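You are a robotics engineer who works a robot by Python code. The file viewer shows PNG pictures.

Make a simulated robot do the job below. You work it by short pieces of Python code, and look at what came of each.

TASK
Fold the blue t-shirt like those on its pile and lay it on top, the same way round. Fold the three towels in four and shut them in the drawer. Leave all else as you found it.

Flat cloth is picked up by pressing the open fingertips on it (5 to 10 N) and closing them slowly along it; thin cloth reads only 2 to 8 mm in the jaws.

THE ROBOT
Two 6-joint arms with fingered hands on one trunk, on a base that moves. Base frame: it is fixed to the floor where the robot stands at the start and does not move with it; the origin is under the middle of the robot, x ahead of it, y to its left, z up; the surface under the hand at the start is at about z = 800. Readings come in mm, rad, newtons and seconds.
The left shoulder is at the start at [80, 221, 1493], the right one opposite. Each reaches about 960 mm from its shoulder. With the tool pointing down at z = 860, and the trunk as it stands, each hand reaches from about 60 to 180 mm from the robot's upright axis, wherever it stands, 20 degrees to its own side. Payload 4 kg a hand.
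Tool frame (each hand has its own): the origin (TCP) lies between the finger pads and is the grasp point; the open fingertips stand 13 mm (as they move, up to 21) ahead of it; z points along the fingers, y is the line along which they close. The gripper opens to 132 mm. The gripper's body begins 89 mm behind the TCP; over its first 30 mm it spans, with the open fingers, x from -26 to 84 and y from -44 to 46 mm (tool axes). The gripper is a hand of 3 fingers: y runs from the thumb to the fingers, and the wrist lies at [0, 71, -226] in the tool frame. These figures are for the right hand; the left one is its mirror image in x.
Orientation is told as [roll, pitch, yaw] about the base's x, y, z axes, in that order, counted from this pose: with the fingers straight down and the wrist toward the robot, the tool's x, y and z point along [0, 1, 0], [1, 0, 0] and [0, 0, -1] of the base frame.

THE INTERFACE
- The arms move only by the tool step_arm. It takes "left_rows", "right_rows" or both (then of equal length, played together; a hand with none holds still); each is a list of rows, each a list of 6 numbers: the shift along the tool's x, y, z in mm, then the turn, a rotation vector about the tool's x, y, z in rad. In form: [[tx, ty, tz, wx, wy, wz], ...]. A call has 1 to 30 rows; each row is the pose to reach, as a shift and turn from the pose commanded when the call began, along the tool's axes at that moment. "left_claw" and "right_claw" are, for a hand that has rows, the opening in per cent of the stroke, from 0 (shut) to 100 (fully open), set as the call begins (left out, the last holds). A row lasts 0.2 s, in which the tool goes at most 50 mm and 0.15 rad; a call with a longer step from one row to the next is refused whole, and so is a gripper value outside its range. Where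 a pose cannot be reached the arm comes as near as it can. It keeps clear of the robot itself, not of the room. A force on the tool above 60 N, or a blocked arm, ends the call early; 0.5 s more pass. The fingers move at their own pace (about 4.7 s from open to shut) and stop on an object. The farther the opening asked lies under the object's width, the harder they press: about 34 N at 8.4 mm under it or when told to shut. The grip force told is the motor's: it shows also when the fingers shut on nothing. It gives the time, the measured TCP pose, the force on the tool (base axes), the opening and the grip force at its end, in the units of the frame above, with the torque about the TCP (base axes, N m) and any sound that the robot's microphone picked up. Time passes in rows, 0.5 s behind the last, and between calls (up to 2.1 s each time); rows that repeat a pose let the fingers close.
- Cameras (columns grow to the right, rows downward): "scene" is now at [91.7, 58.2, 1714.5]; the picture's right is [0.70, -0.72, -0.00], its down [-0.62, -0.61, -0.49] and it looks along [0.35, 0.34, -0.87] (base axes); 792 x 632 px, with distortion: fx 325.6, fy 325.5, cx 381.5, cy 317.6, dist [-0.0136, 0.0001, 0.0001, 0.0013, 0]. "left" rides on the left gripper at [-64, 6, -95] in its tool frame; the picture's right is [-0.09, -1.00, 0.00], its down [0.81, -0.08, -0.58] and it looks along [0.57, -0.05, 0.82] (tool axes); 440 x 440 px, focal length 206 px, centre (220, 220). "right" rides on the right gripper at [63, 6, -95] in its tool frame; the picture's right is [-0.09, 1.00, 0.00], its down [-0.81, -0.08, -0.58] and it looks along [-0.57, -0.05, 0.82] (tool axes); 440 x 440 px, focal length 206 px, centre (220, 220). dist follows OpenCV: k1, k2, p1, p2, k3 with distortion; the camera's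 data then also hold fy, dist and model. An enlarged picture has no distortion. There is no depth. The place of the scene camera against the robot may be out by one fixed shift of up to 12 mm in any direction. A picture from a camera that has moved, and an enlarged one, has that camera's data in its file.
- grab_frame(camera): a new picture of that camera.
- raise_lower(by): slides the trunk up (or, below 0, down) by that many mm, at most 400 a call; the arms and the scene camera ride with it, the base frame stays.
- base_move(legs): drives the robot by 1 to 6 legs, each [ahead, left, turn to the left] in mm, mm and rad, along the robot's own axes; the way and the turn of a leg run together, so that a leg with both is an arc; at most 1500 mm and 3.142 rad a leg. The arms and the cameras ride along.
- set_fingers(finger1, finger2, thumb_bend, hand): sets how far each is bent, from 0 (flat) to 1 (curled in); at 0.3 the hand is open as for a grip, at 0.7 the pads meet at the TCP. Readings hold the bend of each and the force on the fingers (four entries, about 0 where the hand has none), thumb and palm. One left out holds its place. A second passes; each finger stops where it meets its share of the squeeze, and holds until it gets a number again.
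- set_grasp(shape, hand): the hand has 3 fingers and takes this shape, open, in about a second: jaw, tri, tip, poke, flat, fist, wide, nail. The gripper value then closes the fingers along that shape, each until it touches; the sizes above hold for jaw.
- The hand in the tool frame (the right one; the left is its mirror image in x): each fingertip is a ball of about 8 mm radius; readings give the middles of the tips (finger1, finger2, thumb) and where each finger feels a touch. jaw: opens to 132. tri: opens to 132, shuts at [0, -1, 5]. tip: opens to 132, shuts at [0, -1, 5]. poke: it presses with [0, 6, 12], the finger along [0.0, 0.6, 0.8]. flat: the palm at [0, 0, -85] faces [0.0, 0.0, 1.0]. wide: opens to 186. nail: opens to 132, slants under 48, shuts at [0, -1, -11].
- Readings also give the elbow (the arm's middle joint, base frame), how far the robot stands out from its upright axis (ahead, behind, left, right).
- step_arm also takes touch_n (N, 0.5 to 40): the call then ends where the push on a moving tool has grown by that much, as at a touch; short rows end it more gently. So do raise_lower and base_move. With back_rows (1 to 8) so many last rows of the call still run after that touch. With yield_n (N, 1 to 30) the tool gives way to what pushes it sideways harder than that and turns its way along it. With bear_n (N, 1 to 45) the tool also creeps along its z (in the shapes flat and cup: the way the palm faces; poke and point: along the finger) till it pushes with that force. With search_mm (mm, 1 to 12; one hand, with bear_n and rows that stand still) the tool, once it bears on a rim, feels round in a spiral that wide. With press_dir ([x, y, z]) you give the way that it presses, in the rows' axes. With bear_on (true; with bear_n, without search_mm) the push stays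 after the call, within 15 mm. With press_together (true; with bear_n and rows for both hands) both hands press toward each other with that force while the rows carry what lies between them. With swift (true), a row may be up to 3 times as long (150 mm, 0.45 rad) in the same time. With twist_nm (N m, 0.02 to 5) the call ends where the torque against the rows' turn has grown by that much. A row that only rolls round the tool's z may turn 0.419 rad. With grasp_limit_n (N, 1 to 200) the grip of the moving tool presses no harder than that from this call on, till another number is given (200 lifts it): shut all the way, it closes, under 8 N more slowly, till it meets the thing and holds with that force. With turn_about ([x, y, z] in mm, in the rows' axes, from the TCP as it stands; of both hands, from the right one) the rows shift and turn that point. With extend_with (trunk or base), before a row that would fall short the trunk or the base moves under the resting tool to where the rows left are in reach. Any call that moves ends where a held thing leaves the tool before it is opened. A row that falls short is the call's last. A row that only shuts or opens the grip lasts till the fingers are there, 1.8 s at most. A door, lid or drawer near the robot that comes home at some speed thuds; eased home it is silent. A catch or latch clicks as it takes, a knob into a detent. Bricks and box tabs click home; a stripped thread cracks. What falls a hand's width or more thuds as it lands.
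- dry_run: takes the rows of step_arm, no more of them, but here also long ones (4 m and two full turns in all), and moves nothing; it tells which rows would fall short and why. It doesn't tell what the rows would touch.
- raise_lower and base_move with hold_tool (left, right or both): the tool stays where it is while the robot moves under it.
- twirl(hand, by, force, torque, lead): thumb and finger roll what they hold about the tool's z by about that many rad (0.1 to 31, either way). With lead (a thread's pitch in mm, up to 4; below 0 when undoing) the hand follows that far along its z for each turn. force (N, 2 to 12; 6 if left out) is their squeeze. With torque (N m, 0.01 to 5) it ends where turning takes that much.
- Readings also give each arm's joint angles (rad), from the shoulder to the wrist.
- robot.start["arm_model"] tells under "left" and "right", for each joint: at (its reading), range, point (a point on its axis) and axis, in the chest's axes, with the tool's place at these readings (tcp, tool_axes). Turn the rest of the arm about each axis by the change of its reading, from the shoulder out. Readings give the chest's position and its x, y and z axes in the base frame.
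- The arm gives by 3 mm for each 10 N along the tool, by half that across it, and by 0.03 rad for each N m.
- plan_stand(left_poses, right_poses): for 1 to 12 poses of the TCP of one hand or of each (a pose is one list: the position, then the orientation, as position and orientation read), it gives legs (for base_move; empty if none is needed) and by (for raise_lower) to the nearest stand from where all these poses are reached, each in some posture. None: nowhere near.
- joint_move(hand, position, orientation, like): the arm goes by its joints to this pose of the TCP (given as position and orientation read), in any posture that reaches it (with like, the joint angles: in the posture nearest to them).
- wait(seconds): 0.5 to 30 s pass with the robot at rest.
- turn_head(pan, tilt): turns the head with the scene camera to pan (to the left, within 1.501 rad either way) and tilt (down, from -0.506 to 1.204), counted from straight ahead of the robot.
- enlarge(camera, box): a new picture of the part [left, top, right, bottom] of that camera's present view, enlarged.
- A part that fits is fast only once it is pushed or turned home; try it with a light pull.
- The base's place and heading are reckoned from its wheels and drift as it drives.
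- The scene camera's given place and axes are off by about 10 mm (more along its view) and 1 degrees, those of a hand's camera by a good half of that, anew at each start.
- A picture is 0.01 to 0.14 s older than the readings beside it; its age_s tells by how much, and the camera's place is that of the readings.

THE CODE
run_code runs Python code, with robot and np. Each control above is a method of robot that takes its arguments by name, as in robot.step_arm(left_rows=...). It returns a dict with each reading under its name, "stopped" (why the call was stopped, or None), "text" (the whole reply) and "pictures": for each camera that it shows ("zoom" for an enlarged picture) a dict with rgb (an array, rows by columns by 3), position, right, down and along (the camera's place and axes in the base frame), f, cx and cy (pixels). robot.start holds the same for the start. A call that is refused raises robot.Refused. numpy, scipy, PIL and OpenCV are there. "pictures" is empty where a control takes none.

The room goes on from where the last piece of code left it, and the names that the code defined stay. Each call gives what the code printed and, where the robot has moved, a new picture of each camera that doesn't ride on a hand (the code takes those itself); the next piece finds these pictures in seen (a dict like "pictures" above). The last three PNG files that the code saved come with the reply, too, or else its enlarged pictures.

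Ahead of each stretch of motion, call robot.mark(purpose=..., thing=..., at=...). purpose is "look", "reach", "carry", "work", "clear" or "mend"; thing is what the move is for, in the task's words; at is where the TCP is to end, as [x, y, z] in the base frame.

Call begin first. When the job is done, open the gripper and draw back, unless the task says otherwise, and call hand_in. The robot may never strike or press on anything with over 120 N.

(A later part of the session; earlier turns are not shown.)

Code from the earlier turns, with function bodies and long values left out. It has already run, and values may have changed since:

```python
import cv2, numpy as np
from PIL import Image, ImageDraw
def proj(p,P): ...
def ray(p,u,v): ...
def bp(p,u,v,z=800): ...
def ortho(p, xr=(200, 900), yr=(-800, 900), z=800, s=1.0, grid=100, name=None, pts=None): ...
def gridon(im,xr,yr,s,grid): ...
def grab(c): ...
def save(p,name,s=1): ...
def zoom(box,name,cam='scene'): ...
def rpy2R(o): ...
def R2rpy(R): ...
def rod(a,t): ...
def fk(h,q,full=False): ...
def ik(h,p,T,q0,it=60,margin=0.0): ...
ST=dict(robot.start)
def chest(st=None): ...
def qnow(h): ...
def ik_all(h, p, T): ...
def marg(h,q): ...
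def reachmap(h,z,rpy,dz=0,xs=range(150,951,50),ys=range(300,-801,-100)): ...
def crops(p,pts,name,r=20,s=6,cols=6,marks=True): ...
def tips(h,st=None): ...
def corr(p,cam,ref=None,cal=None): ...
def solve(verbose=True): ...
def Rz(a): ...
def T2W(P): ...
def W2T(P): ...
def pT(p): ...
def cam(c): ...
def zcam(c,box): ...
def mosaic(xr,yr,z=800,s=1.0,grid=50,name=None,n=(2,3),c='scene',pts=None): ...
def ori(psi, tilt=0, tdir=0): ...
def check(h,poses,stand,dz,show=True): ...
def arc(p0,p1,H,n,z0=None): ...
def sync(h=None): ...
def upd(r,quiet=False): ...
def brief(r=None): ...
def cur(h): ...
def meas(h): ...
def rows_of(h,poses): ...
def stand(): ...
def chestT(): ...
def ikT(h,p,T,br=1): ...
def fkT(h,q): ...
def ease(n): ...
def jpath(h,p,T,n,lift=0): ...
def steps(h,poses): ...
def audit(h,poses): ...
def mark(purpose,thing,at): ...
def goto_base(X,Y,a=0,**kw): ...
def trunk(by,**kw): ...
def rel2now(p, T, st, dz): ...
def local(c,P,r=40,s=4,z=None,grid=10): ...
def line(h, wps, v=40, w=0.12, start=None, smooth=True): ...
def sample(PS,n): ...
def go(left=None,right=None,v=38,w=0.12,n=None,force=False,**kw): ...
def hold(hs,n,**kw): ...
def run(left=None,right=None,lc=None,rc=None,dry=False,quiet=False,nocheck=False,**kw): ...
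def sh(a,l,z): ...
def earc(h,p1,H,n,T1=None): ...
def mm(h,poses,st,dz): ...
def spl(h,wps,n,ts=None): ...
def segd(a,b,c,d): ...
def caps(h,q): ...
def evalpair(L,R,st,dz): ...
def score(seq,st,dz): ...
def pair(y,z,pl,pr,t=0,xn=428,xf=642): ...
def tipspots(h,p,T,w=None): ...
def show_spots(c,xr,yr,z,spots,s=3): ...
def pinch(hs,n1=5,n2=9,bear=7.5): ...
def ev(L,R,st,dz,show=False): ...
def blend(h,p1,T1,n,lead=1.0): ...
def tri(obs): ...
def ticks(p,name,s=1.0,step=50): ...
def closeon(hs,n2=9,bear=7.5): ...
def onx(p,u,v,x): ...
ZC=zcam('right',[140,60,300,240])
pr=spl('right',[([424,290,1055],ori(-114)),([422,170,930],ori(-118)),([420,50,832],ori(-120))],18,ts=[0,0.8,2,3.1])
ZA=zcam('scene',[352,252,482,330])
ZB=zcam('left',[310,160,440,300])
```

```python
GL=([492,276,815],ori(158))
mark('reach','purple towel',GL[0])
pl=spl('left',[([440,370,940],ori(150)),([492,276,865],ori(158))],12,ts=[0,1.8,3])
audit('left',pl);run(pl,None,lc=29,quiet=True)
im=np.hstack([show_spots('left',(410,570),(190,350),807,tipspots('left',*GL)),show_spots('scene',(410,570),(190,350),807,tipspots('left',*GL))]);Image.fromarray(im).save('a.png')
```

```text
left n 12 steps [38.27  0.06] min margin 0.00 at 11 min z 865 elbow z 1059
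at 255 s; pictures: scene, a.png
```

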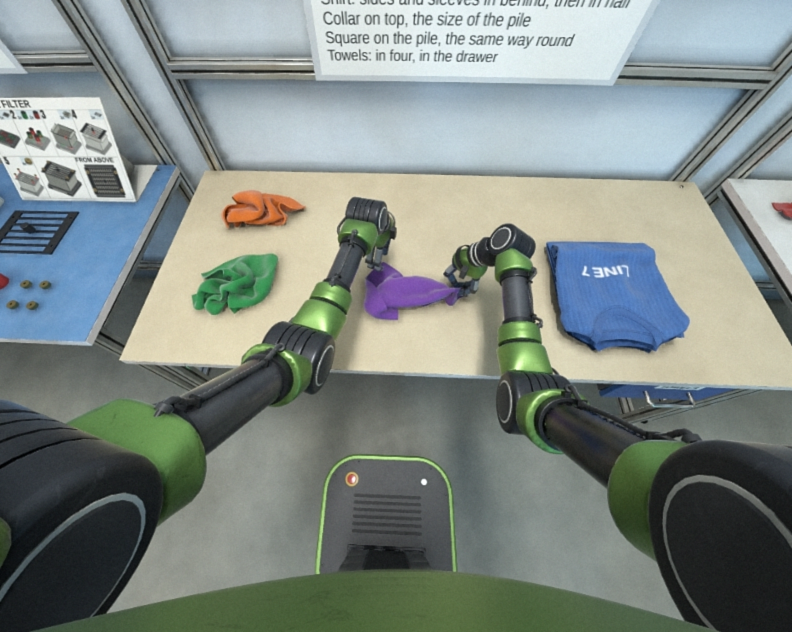

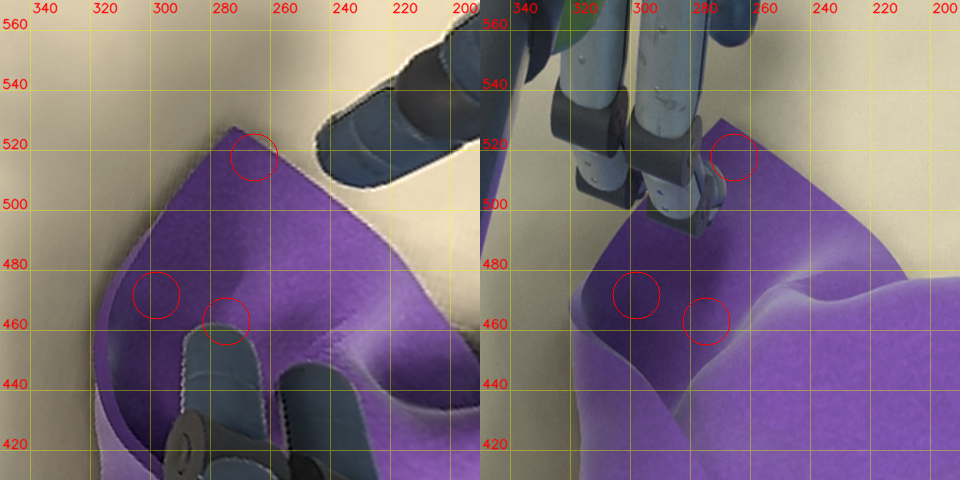

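```python
go([([488,279,822],ori(154))],None,n=4,quiet=True)
mark('work','purple towel',[450,340,1130])
pinch(['left'])
go([([488,290,870],ori(154)),([475,320,1000],ori(152))],[([421,55,875],ori(-118)),([425,95,1000],ori(-112))],n=9)
ZA=zcam('scene',[322,200,502,350]);save(ZA,'a.png',1.3)
save(grab('left'),'b.png',1.5);save(grab('right'),'c.png',1.5)
```

```text
left n 4 steps [12.62  0.02] min margin 0.03 at 0 min z 822 elbow z 1105
  down [([490.4, 279.9, 816.7], [-1.3, -0.9, 6.5])]
t=262.3 stopped=None
  left p=[491.5, 279.7, 815.8] F=[-0.7, -0.7, 7.4] w=1.9 g=34.0 ff=[0.0, 0.0, 0.0, 0.0, 0.0, 0.0] q=[-0.26, 0.57, 0.92, 0.16, -0.81, 2.88]
  right p=[420.6, 49.4, 830.5] F=[-0.2, 0.7, 0.5] w=5.4 g=33.6 ff=[0.1, 0.0, 0.0, 0.1, 0.0, 0.0] q=[0.06, 0.36, 1.3, 0.63, -1.35, 2.0]
  TEXT: left joints allow a turn about the tool's z of: [1.047, 0.0]
  tips [[-12.0, 7.2, 5.0], [12.1, 6.4, 4.4], [0.6, -9.5, 2.6]]
left n 9 steps [26.07  0.01] min margin 0.12 at 2 min z 828 elbow z 1098
right n 9 steps [23.77  0.02] min margin 0.28 at 8 min z 846 elbow z 1066
t=264.7 stopped=None
  left p=[473.9, 321.4, 998.6] F=[0.0, -0.4, -0.3] w=1.6 g=33.3 ff=[0.1, 0.0, 0.0, 0.0, 0.1, 0.0] q=[-0.19, 0.54, 1.52, 0.2, -1.38, 2.87]
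  right p=[425.5, 95.0, 998.3] F=[0.5, 0.2, -0.3] w=5.4 g=33.4 ff=[0.0, 0.1, 0.0, 0.0, 0.1, 0.0] q=[-0.03, 0.48, 1.61, 0.64, -1.73, 2.21]
  TEXT: left joints allow a turn about the tool's z of: [1.571, 0.0] | right joints allow a turn about the tool's z of: [0.873, -0.524]
at 266 s; pictures: scene, a.png, b.png, c.png
```

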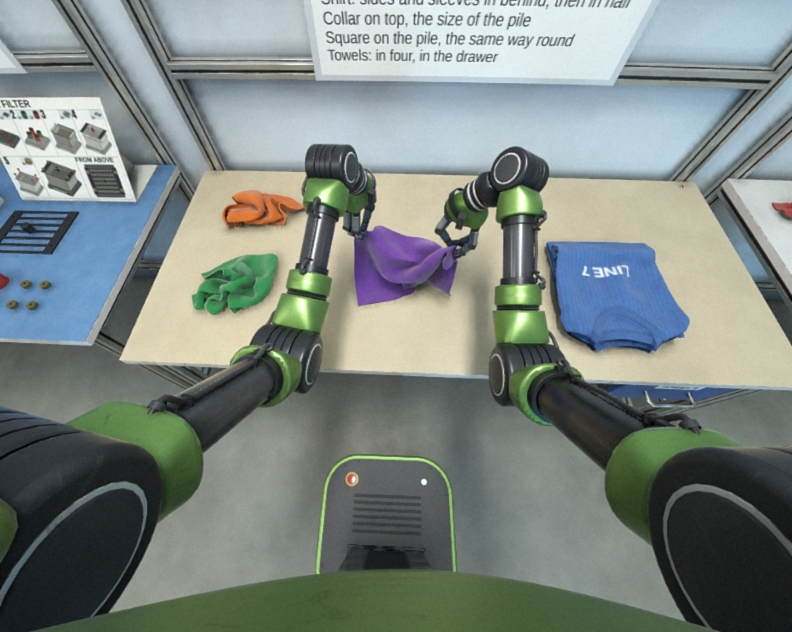

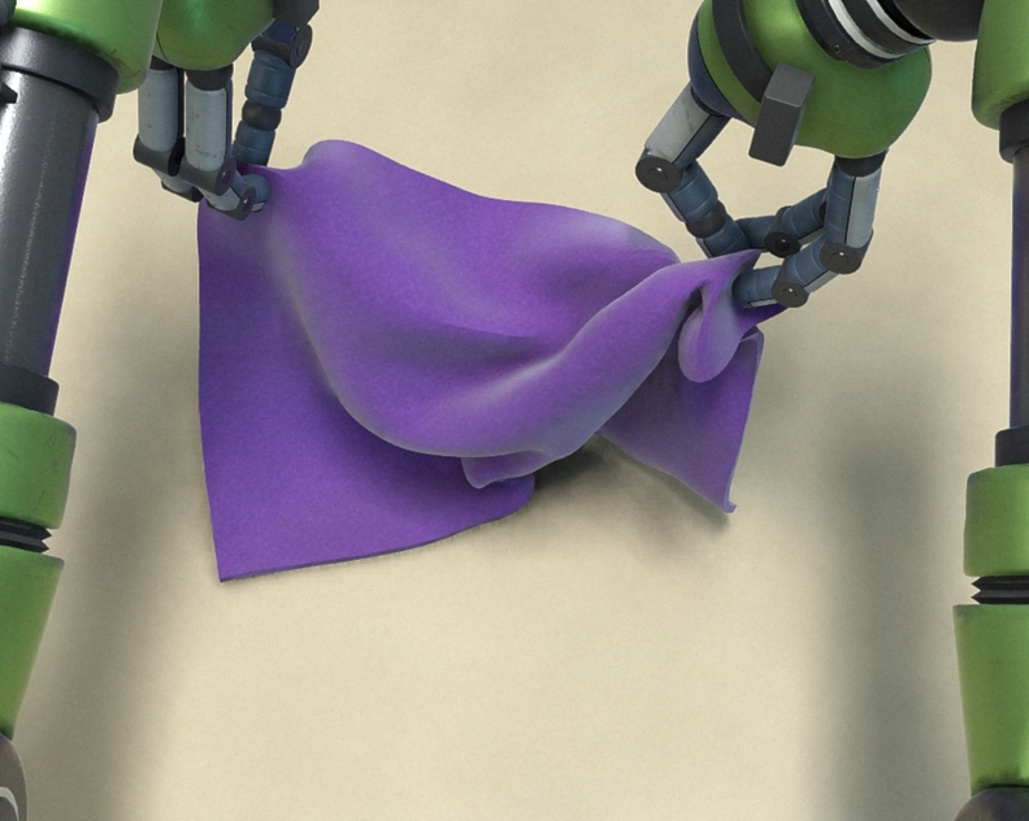

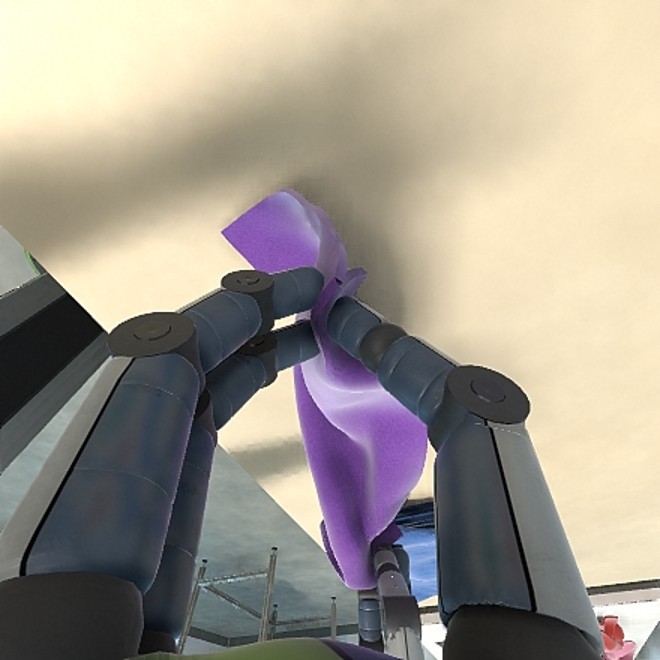

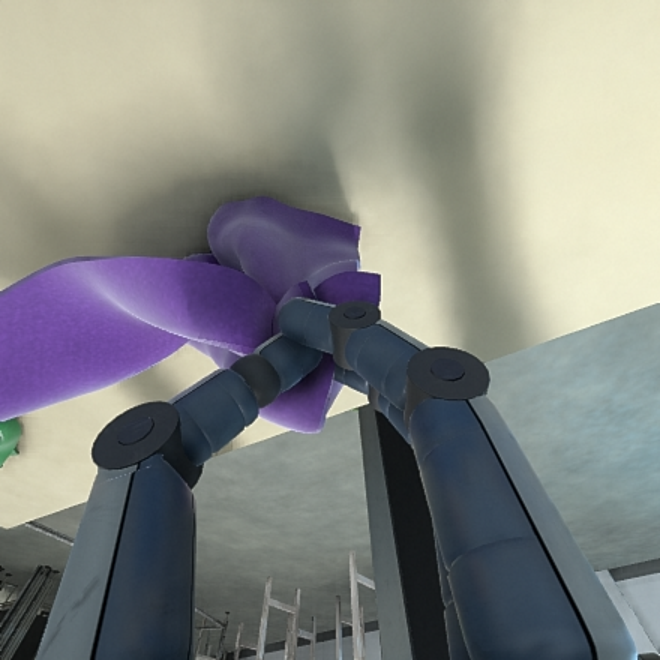

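```python
mark('work','purple towel',[650,335,832])
goto_base(-60,215,0,hold_tool='both')
pl=spl('left',[([570,330,915],ori(154)),([655,338,830],ori(156))],12)
pr=spl('right',[([540,92,915],ori(-108)),([635,92,832],ori(-105))],12)
audit('left',pl);audit('right',pr)
run(pl,pr)
mosaic((250,800),(-100,500),z=806,s=1.7,name='a.png',n=(1,2));
save(grab('left'),'b.png',1.5);save(grab('right'),'c.png',1.5)
```

```text
t=269.6 stopped=None
  left p=[472.3, 322.6, 998.8] F=[0.6, -0.8, 0.1] w=1.6 g=33.9 ff=[0.0, 0.0, 0.0, 0.1, 0.0, 0.0] q=[-0.21, 0.19, 2.06, 0.18, -1.57, 2.93]
  right p=[425.0, 95.9, 998.9] F=[0.8, 0.3, 0.0] w=5.1 g=33.9 ff=[0.0, 0.1, 0.1, 0.0, 0.1, 0.0] q=[-0.09, 0.14, 2.12, 0.63, -1.84, 2.35]
  stand [-56.95 214.36   0.01]
left n 12 steps [25.49  0.01] min margin 0.09 at 0 min z 830 elbow z 1043
right n 12 steps [27.54  0.01] min margin 0.20 at 0 min z 832 elbow z 1039
t=272.5 stopped=None
  left p=[655.7, 337.4, 830.4] F=[-0.3, -0.2, 1.0] w=1.6 g=34.3 ff=[0.0, 0.0, 0.0, 0.0, 0.0, 0.0] q=[-0.13, 0.56, 0.99, 0.25, -0.88, 2.75]
  right p=[635.3, 91.8, 831.3] F=[0.2, 0.3, 0.8] w=5.1 g=34.1 ff=[0.0, 0.1, 0.0, 0.0, 0.0, 0.1] q=[-0.04, 0.64, 0.84, 0.69, -1.31, 1.76]
  TEXT: left joints allow a turn about the tool's z of: [1.047, -0.175] | right joints allow a turn about the tool's z of: [1.047, -0.524]
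at 272 s; pictures: scene, a.png, b.png, c.png
```

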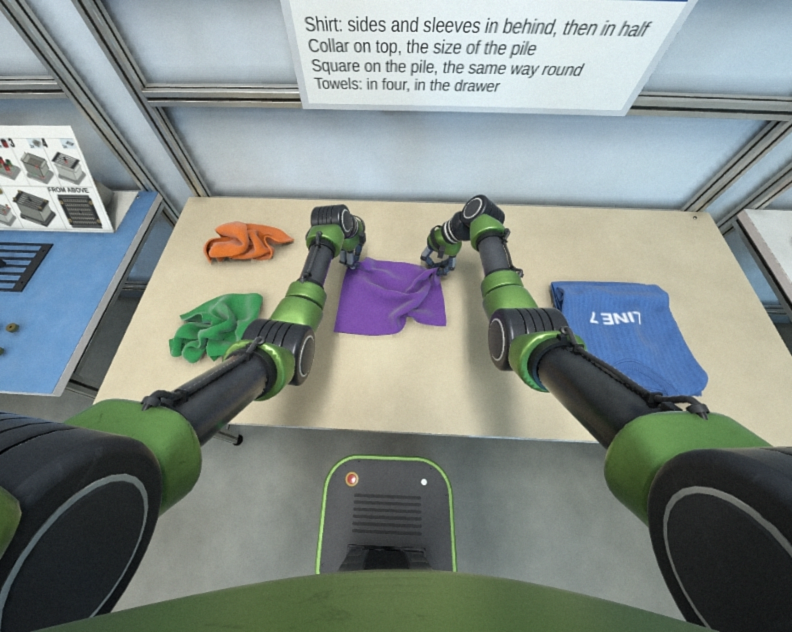

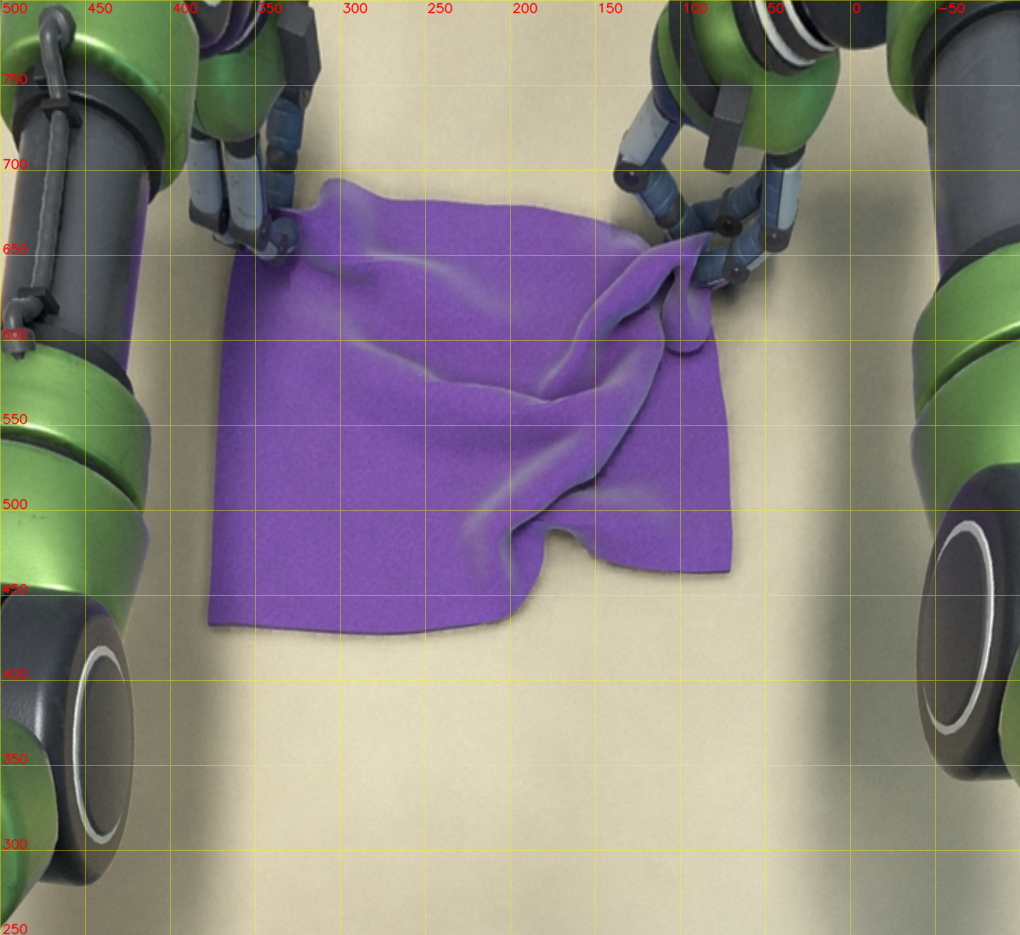

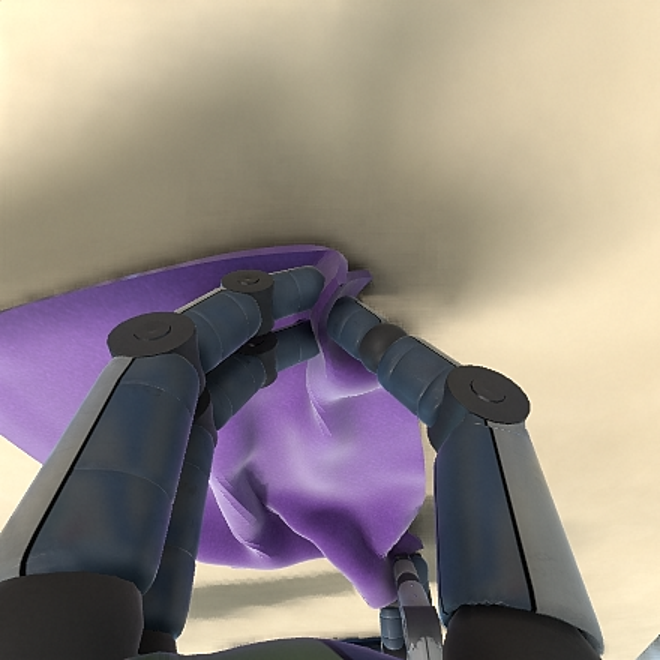

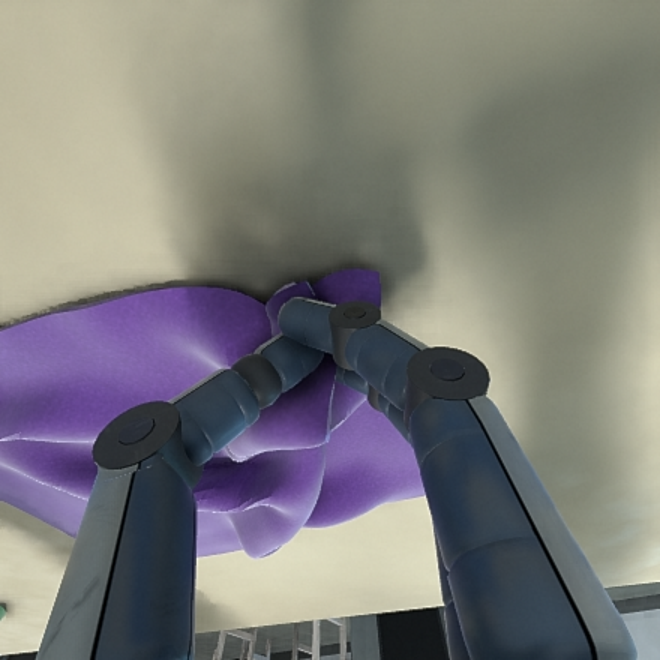

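```python
mark('clear','purple towel',[655,345,880])
run([(cur('left')[0]+[0,0,k],cur('left')[1]) for k in(0,0,0,2,8,20,35)],[(cur('right')[0]+[0,0,k],cur('right')[1]) for k in(0,0,0,2,8,20,35)],lc=29,rc=29,quiet=True)
GL=([471,341,815],ori(150));GR=([502,107,815],ori(-150))
mark('reach','purple towel',GL[0])
pl=spl('left',[([580,343,900],ori(153)),([471,341,858],ori(150))],9)
pr=spl('right',[([580,95,900],ori(-128)),([502,107,858],ori(-150))],9)
audit('left',pl);audit('right',pr)
run(pl,pr,quiet=True)
mosaic((250,800),(-100,500),z=806,s=1.7,name='a.png',n=(1,2));
im=np.hstack([show_spots('left',(390,550),(260,420),807,tipspots('left',*GL)),show_spots('right',(420,580),(30,190),807,tipspots('right',*GR))]);Image.fromarray(im).save('b.png')
```

```text
left n 9 steps [28.55  0.01] min margin 0.22 at 2 min z 858 elbow z 1030
right n 9 steps [21.96  0.11] min margin 0.22 at 8 min z 858 elbow z 1035
at 277 s; pictures: scene, a.png, b.png
```

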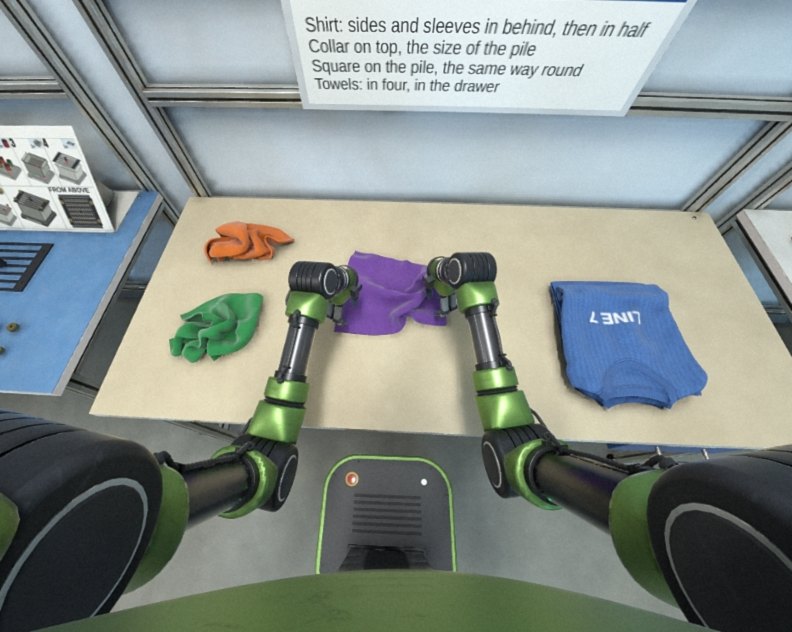

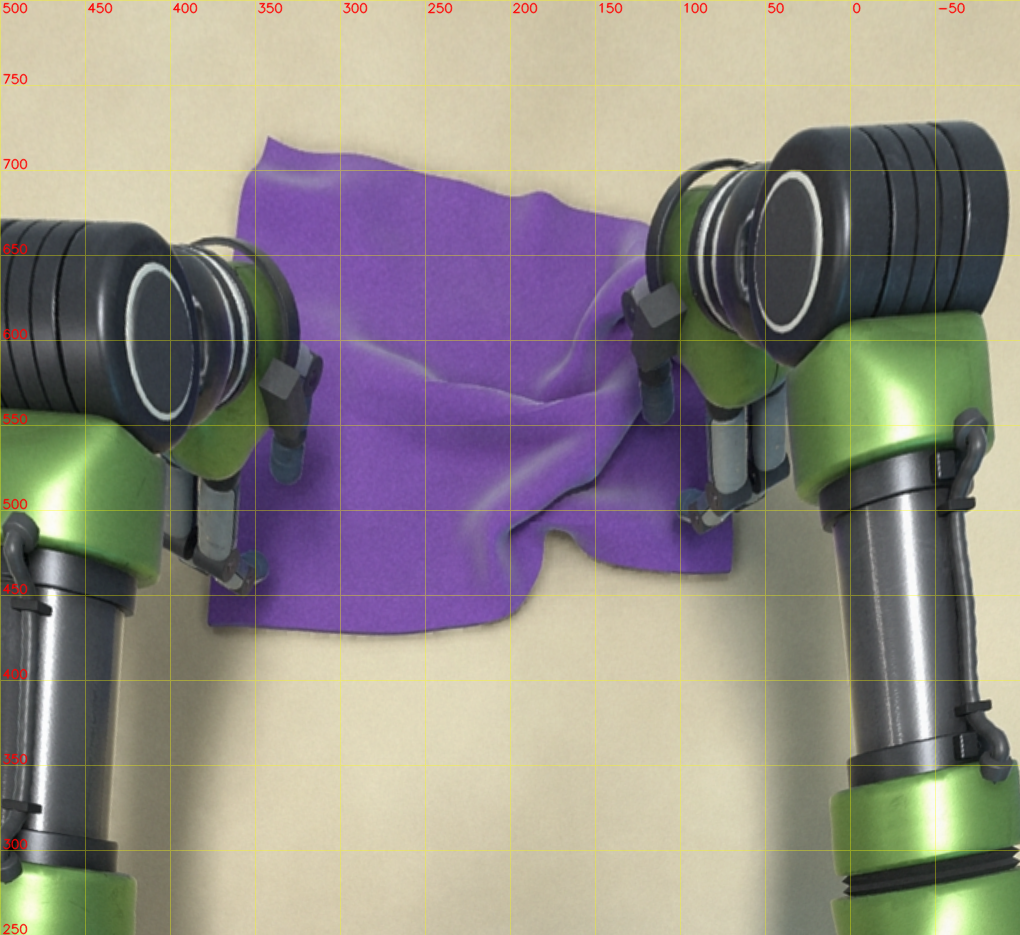

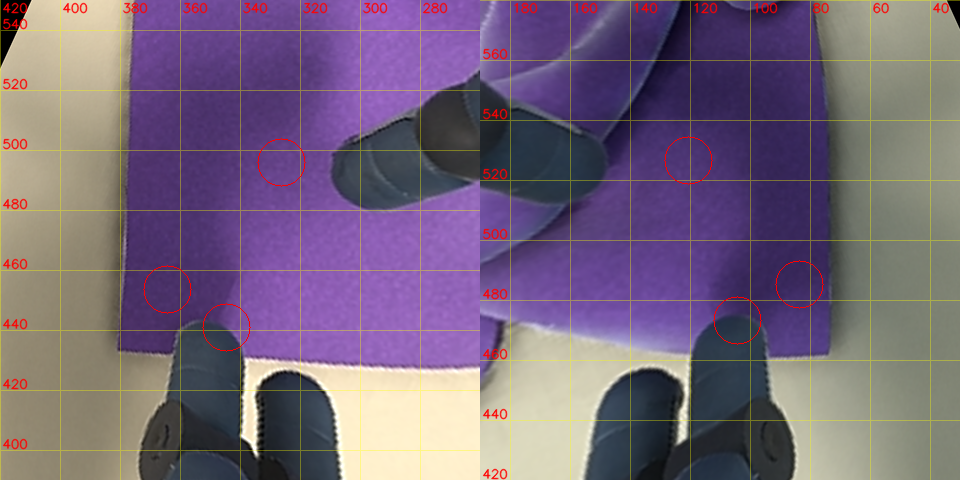

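```python
print(stand(), cur('left')[0], cur('right')[0])
mosaic((150,950),(-200,950),name='m.png')
```

```text
[-57.05 214.37   0.01] [471. 341. 858.] [502. 107. 858.]
at 277 s; pictures: m.png
```

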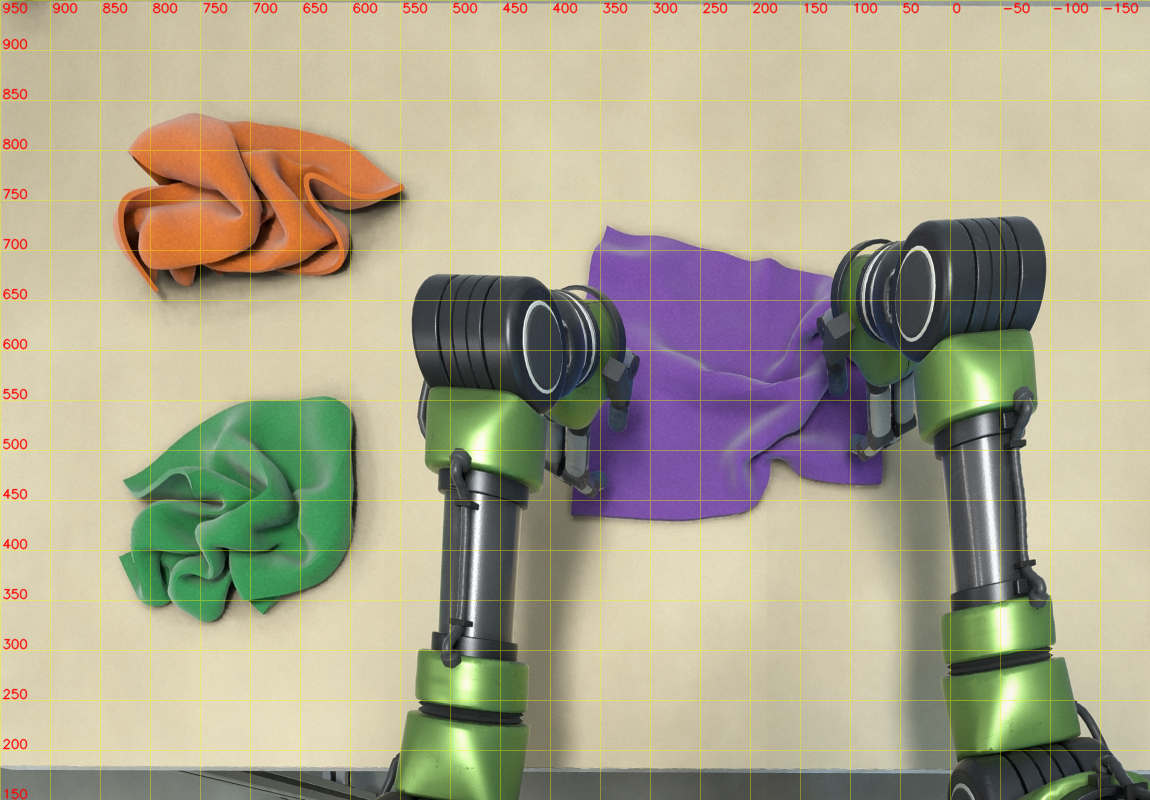

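```python
p=cam('scene');save(p,'s.png',1.5)
a=show_spots('left',(400,560),(260,420),804,tipspots('left',[471,343,815],ori(150)))
b=show_spots('right',(420,580),(30,190),804,tipspots('right',[502,107,815],ori(-150)))
Image.fromarray(np.hstack([a,b])).save('h.png')
print(ST['left_fingertips'],ST['right_fingertips'])
```

```text
[[-11.4, 26.9, 4.9], [12.0, 27.8, 4.7], [0.3, -29.0, 3.8]] [[12.0, 26.5, 5.8], [-12.1, 26.3, 4.7], [0.5, -27.9, 4.2]]
at 277 s; pictures: s.png, h.png
```

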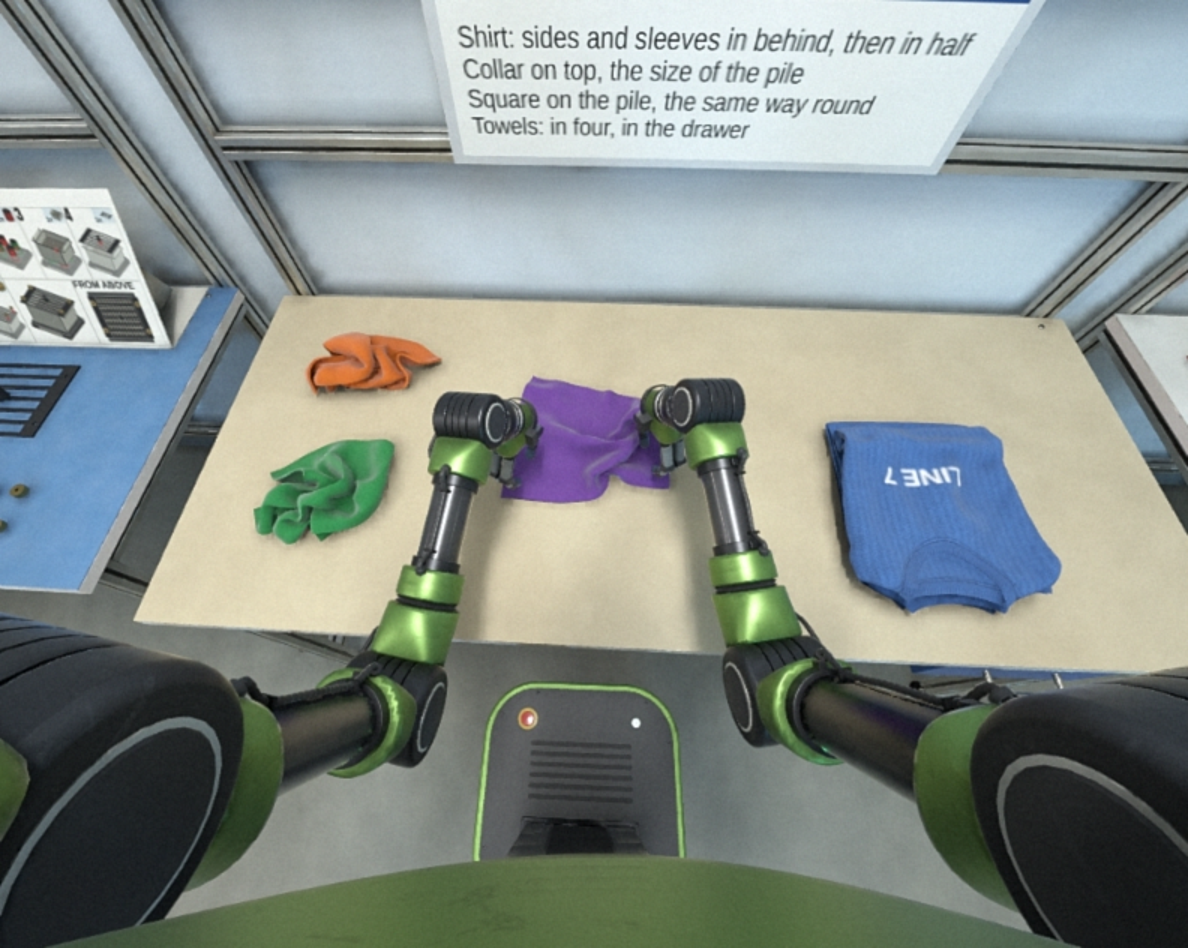

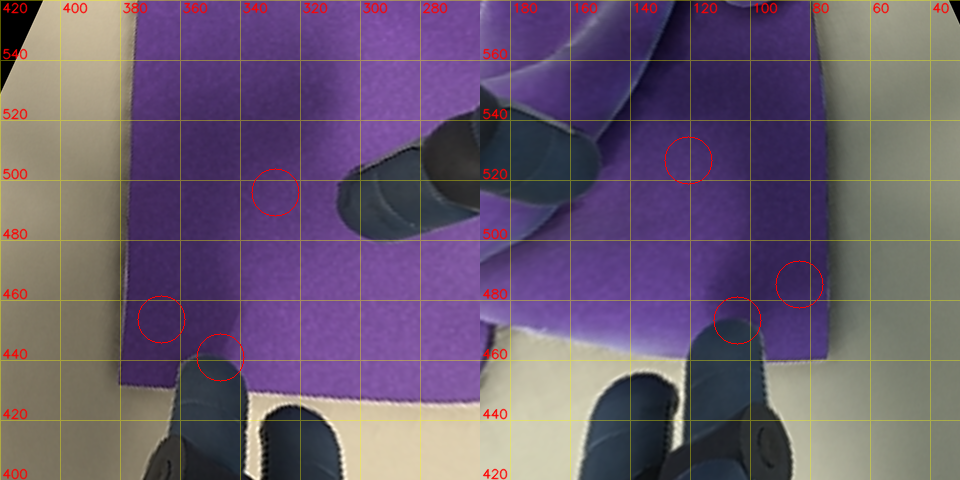

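```python
mark('reach','purple towel',[472,343,816])
go([([472,343,822],ori(150))],[([502,107,822],ori(-150))],n=3,quiet=True)
pinch(['left','right'])
for h in('left','right'): print(meas(h)[0],ST[h+'_gripper_width'] if h+'_gripper_width' in ST else [k for k in ST if k.startswith(h)])
```

```text
left n 3 steps [14.43  0.  ] min margin 0.26 at 0 min z 822 elbow z 1030
right n 3 steps [14.4  0. ] min margin 0.23 at 0 min z 822 elbow z 1035
  down [([471.9, 343.2, 816.8], [-0.2, 0.2, 8.2]), ([501.9, 107.6, 816.8], [0.1, -0.5, 6.3])]
t=284.1 stopped=None
  left p=[472.9, 342.6, 816.2] F=[-0.1, 0.1, 7.7] w=0.0 g=33.9 ff=[0.1, 0.0, 0.0, 0.0, 0.0, 0.0] q=[-0.16, 0.04, 1.68, 0.27, -1.07, 2.72]
  right p=[502.5, 107.2, 816.3] F=[-0.2, -0.6, 7.5] w=3.8 g=34.6 ff=[0.0, 0.0, 0.0, 0.1, 0.0, 0.1] q=[-0.18, 0.12, 1.58, 0.25, -1.05, 2.75]
  TEXT: left joints allow a turn about the tool's z of: [1.745, -0.175] | right joints allow a turn about the tool's z of: [0.175, -1.92]
  tips [[-12.4, -0.1, 2.9], [12.1, 6.0, 3.9], [-0.1, -5.8, 2.8]]
  tips [[12.4, 7.2, 5.3], [-12.0, 8.4, 3.6], [0.3, -9.7, 2.9]]
[472.92 342.65 816.2 ] ['left_position', 'left_orientation', 'left_ft_force', 'left_ft_torque', 'left_grip_width', 'left_gripper_force', 'left_shape', 'left_bend', 'left_finger forces', 'left_fingertips', 'left_joint angles', 'left_elbow', "left joints allow a turn about the tool's z of", 'left_mean force', 'left hand out of reach, approached as far as the arm can']
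[502.55 107.21 816.3 ] ['right_position', 'right_orientation', 'right_ft_force', 'right_ft_torque', 'right_grip_width', 'right_gripper_force', 'right_shape', 'right_bend', 'right_finger forces', 'right_fingertips', 'right_joint angles', 'right_elbow', "right joints allow a turn about the tool's z of", 'right_mean force']
at 284 s; pictures: scene
```

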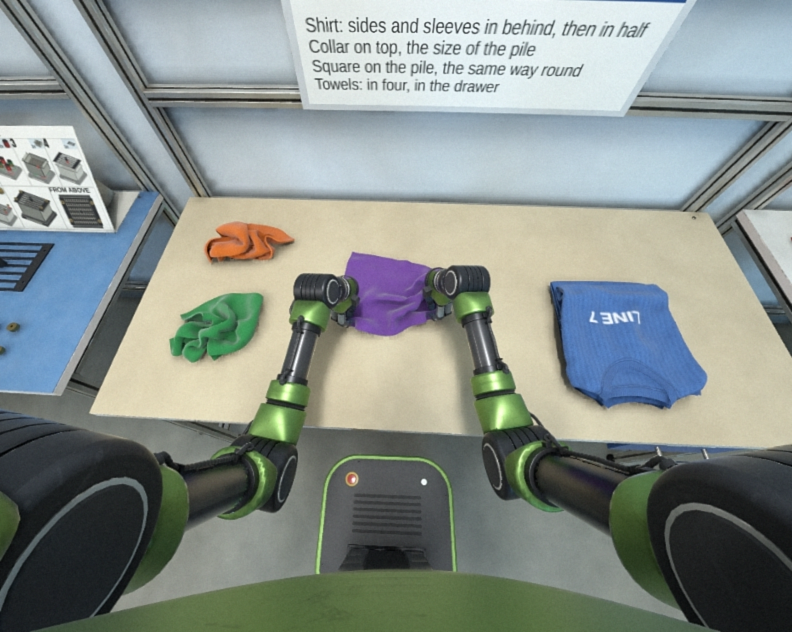

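```python
a=cam('left')['rgb'];b=cam('right')['rgb']
Image.fromarray(np.hstack([a,b])).resize((1584,792),Image.LANCZOS).save('h.png')
mosaic((380,780),(0,450),s=2,name='m.png',n=(2,2));
```

```text
at 284 s; pictures: h.png, m.png
```

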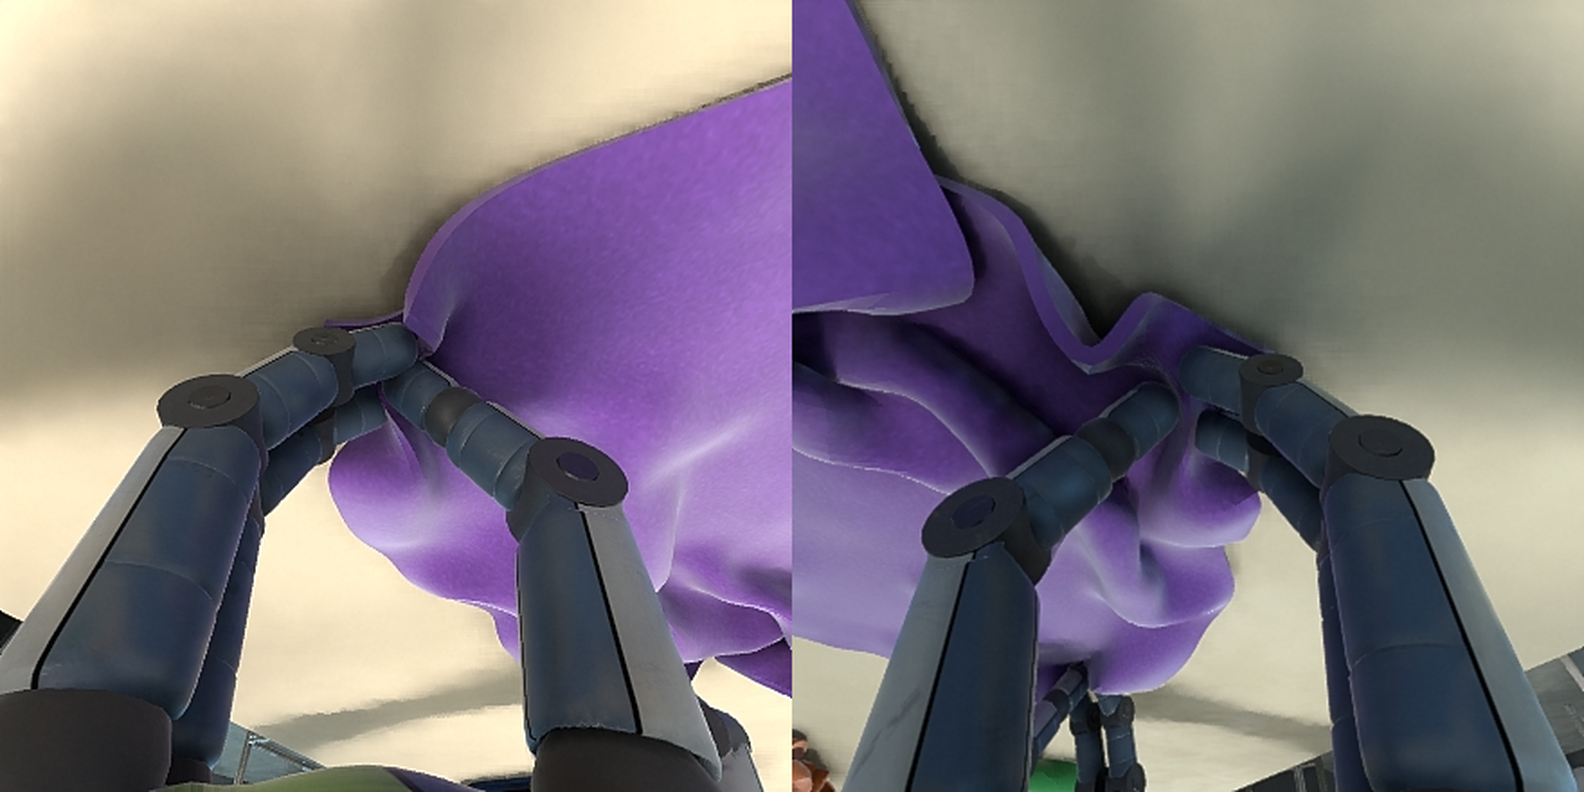

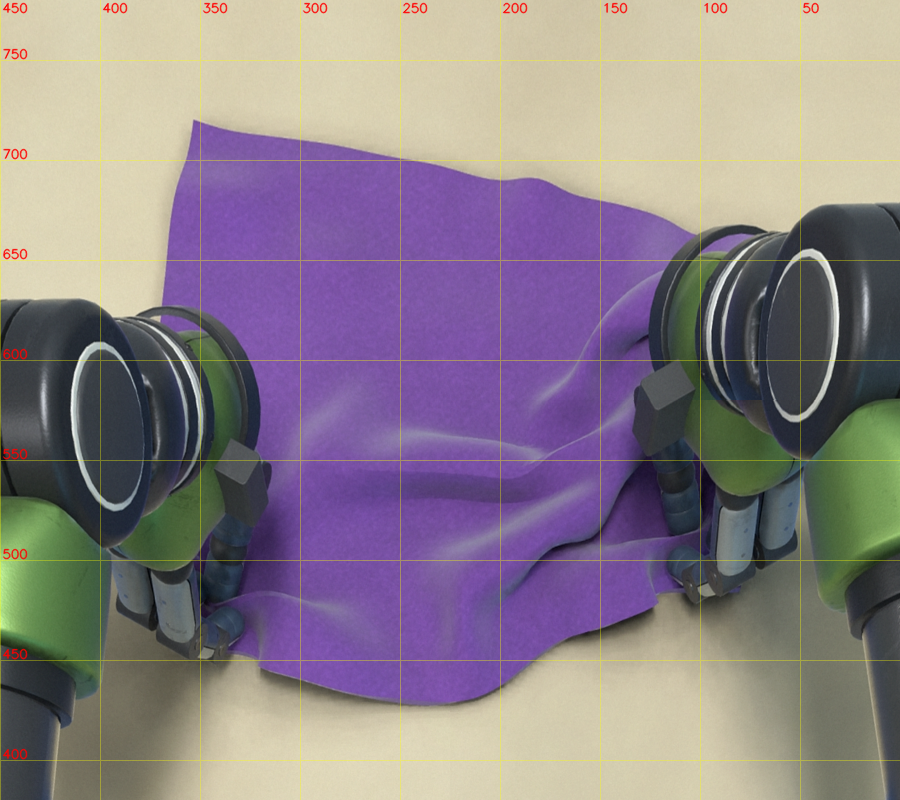

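```python
L=[([470,335,900],ori(150)),([455,312,1110],ori(150))]
R=[([490,92,900],ori(-150)),([455,60,1110],ori(-150))]
mark('work','purple towel',L[-1][0])
lp=spl('left',L,14,ts=[0,1,3.3]);rp=spl('right',R,14,ts=[0,1,3.3])
audit('left',lp);audit('right',rp)
run(lp,rp)
p=zcam('scene',[260,170,520,400]);save(p,'z.png',1)
a=cam('left')['rgb'];b=cam('right')['rgb']
Image.fromarray(np.hstack([a,b])).resize((1584,792),Image.LANCZOS).save('h.png')
```

```text
left n 14 steps [26.19  0.  ] min margin 0.02 at 13 min z 827 elbow z 1030
right n 14 steps [26.64  0.  ] min margin 0.08 at 13 min z 827 elbow z 1035
t=287.5 stopped=None
  left p=[456.3, 312.3, 1109.0] F=[0.6, -0.5, -0.3] w=0.0 g=33.9 ff=[0.0, 0.0, 0.0, 0.0, 0.0, 0.0] q=[-0.24, 0.37, 2.21, 0.2, -1.9, 2.98]
  right p=[454.6, 59.9, 1109.1] F=[0.3, 0.2, -0.2] w=3.5 g=34.2 ff=[0.1, 0.1, 0.0, 0.1, 0.0, 0.1] q=[-0.07, 0.34, 2.26, 0.31, -1.94, 2.9]
  TEXT: left joints allow a turn about the tool's z of: [0.524, 0.0] | right joints allow a turn about the tool's z of: [0.175, -0.349]
at 288 s; pictures: scene, z.png, h.png
```

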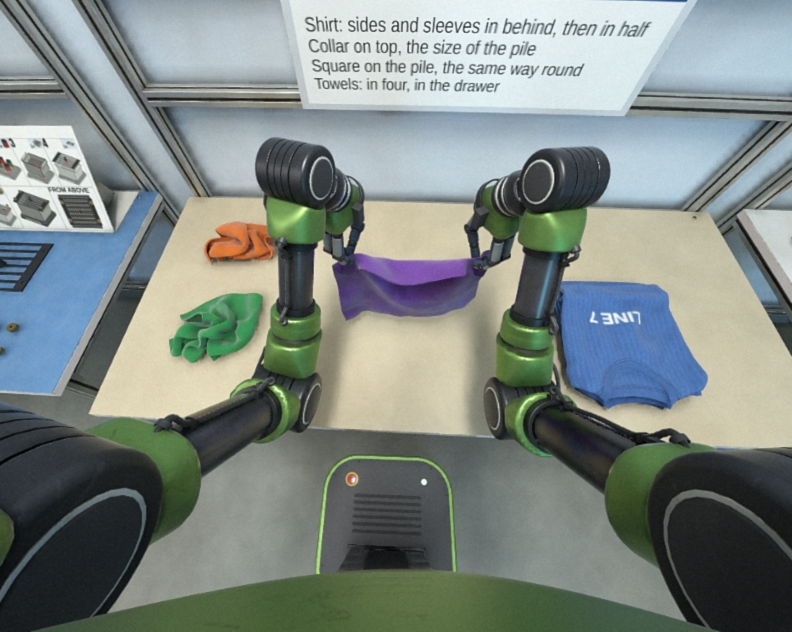

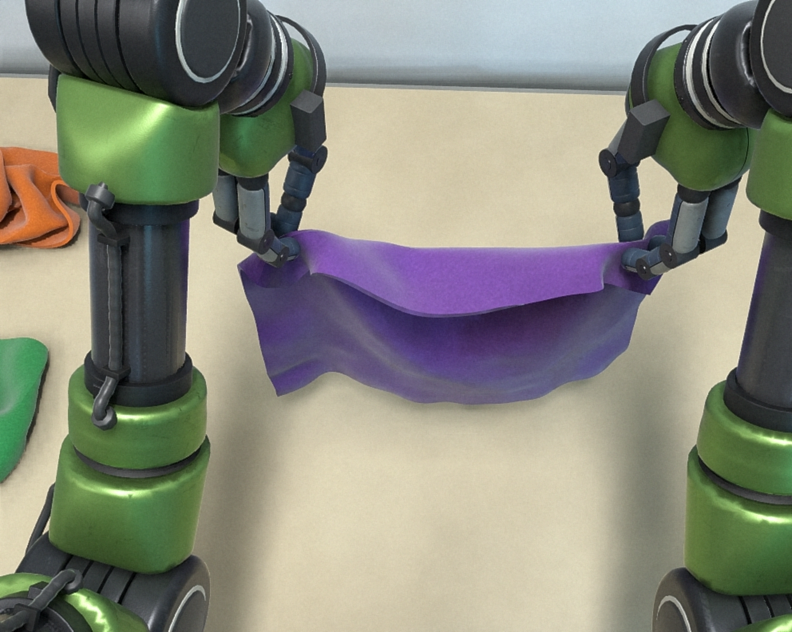

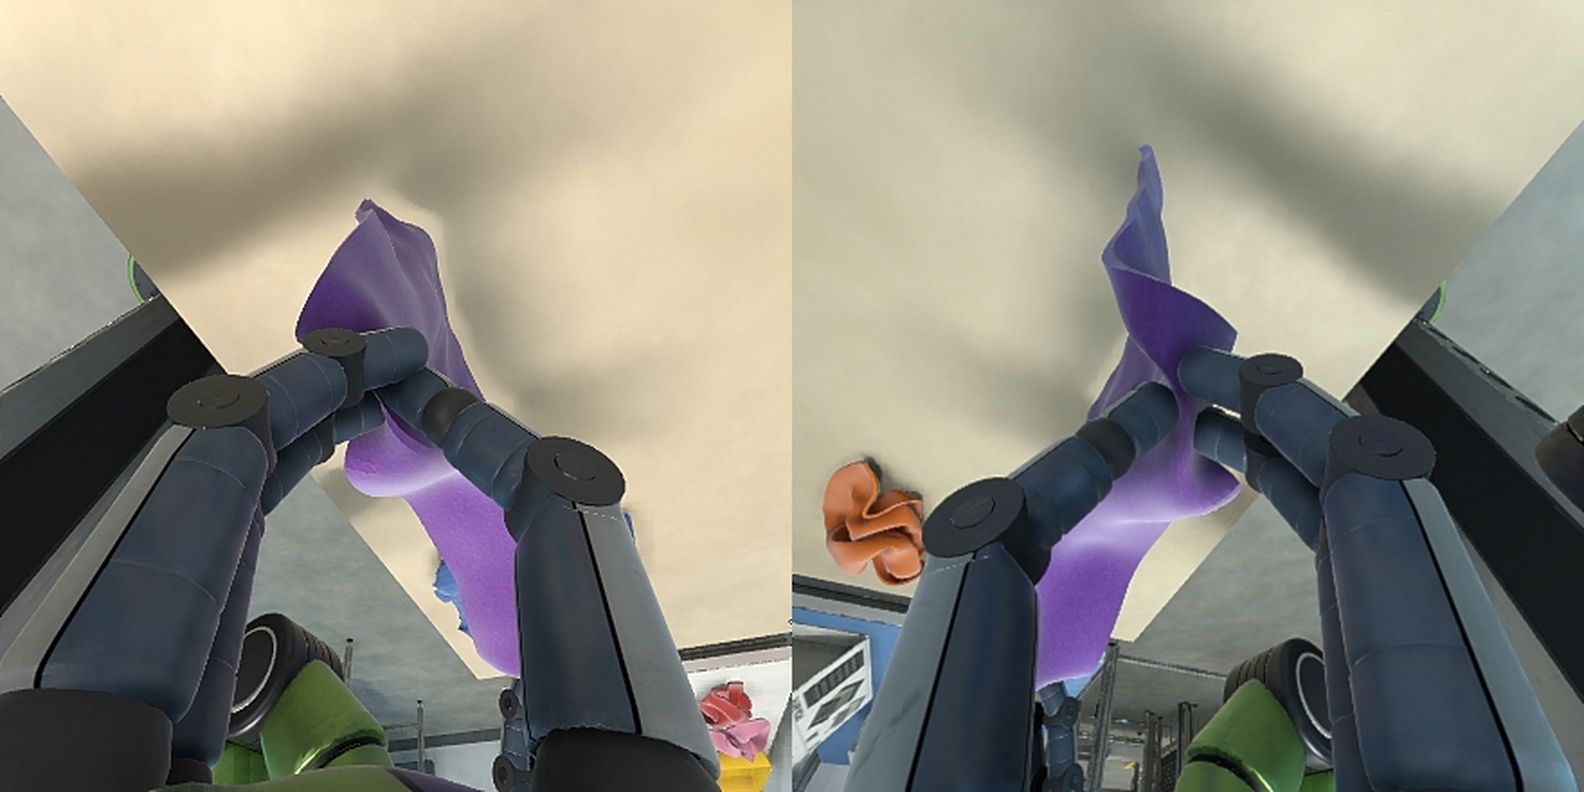

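```python
ps=zcam('scene',[320,235,500,335]);ticks(ps,'z.png',1.5)
pl=zcam('left',[150,90,290,230]);pr=zcam('right',[140,60,280,200])
ticks(pl,'l.png',1.5);ticks(pr,'r.png',1.5)
print(ps['rgb'].shape,pl['rgb'].shape)
```

```text
(632, 792, 3) (440, 440, 3)
at 290 s; pictures: z.png, l.png, r.png
```

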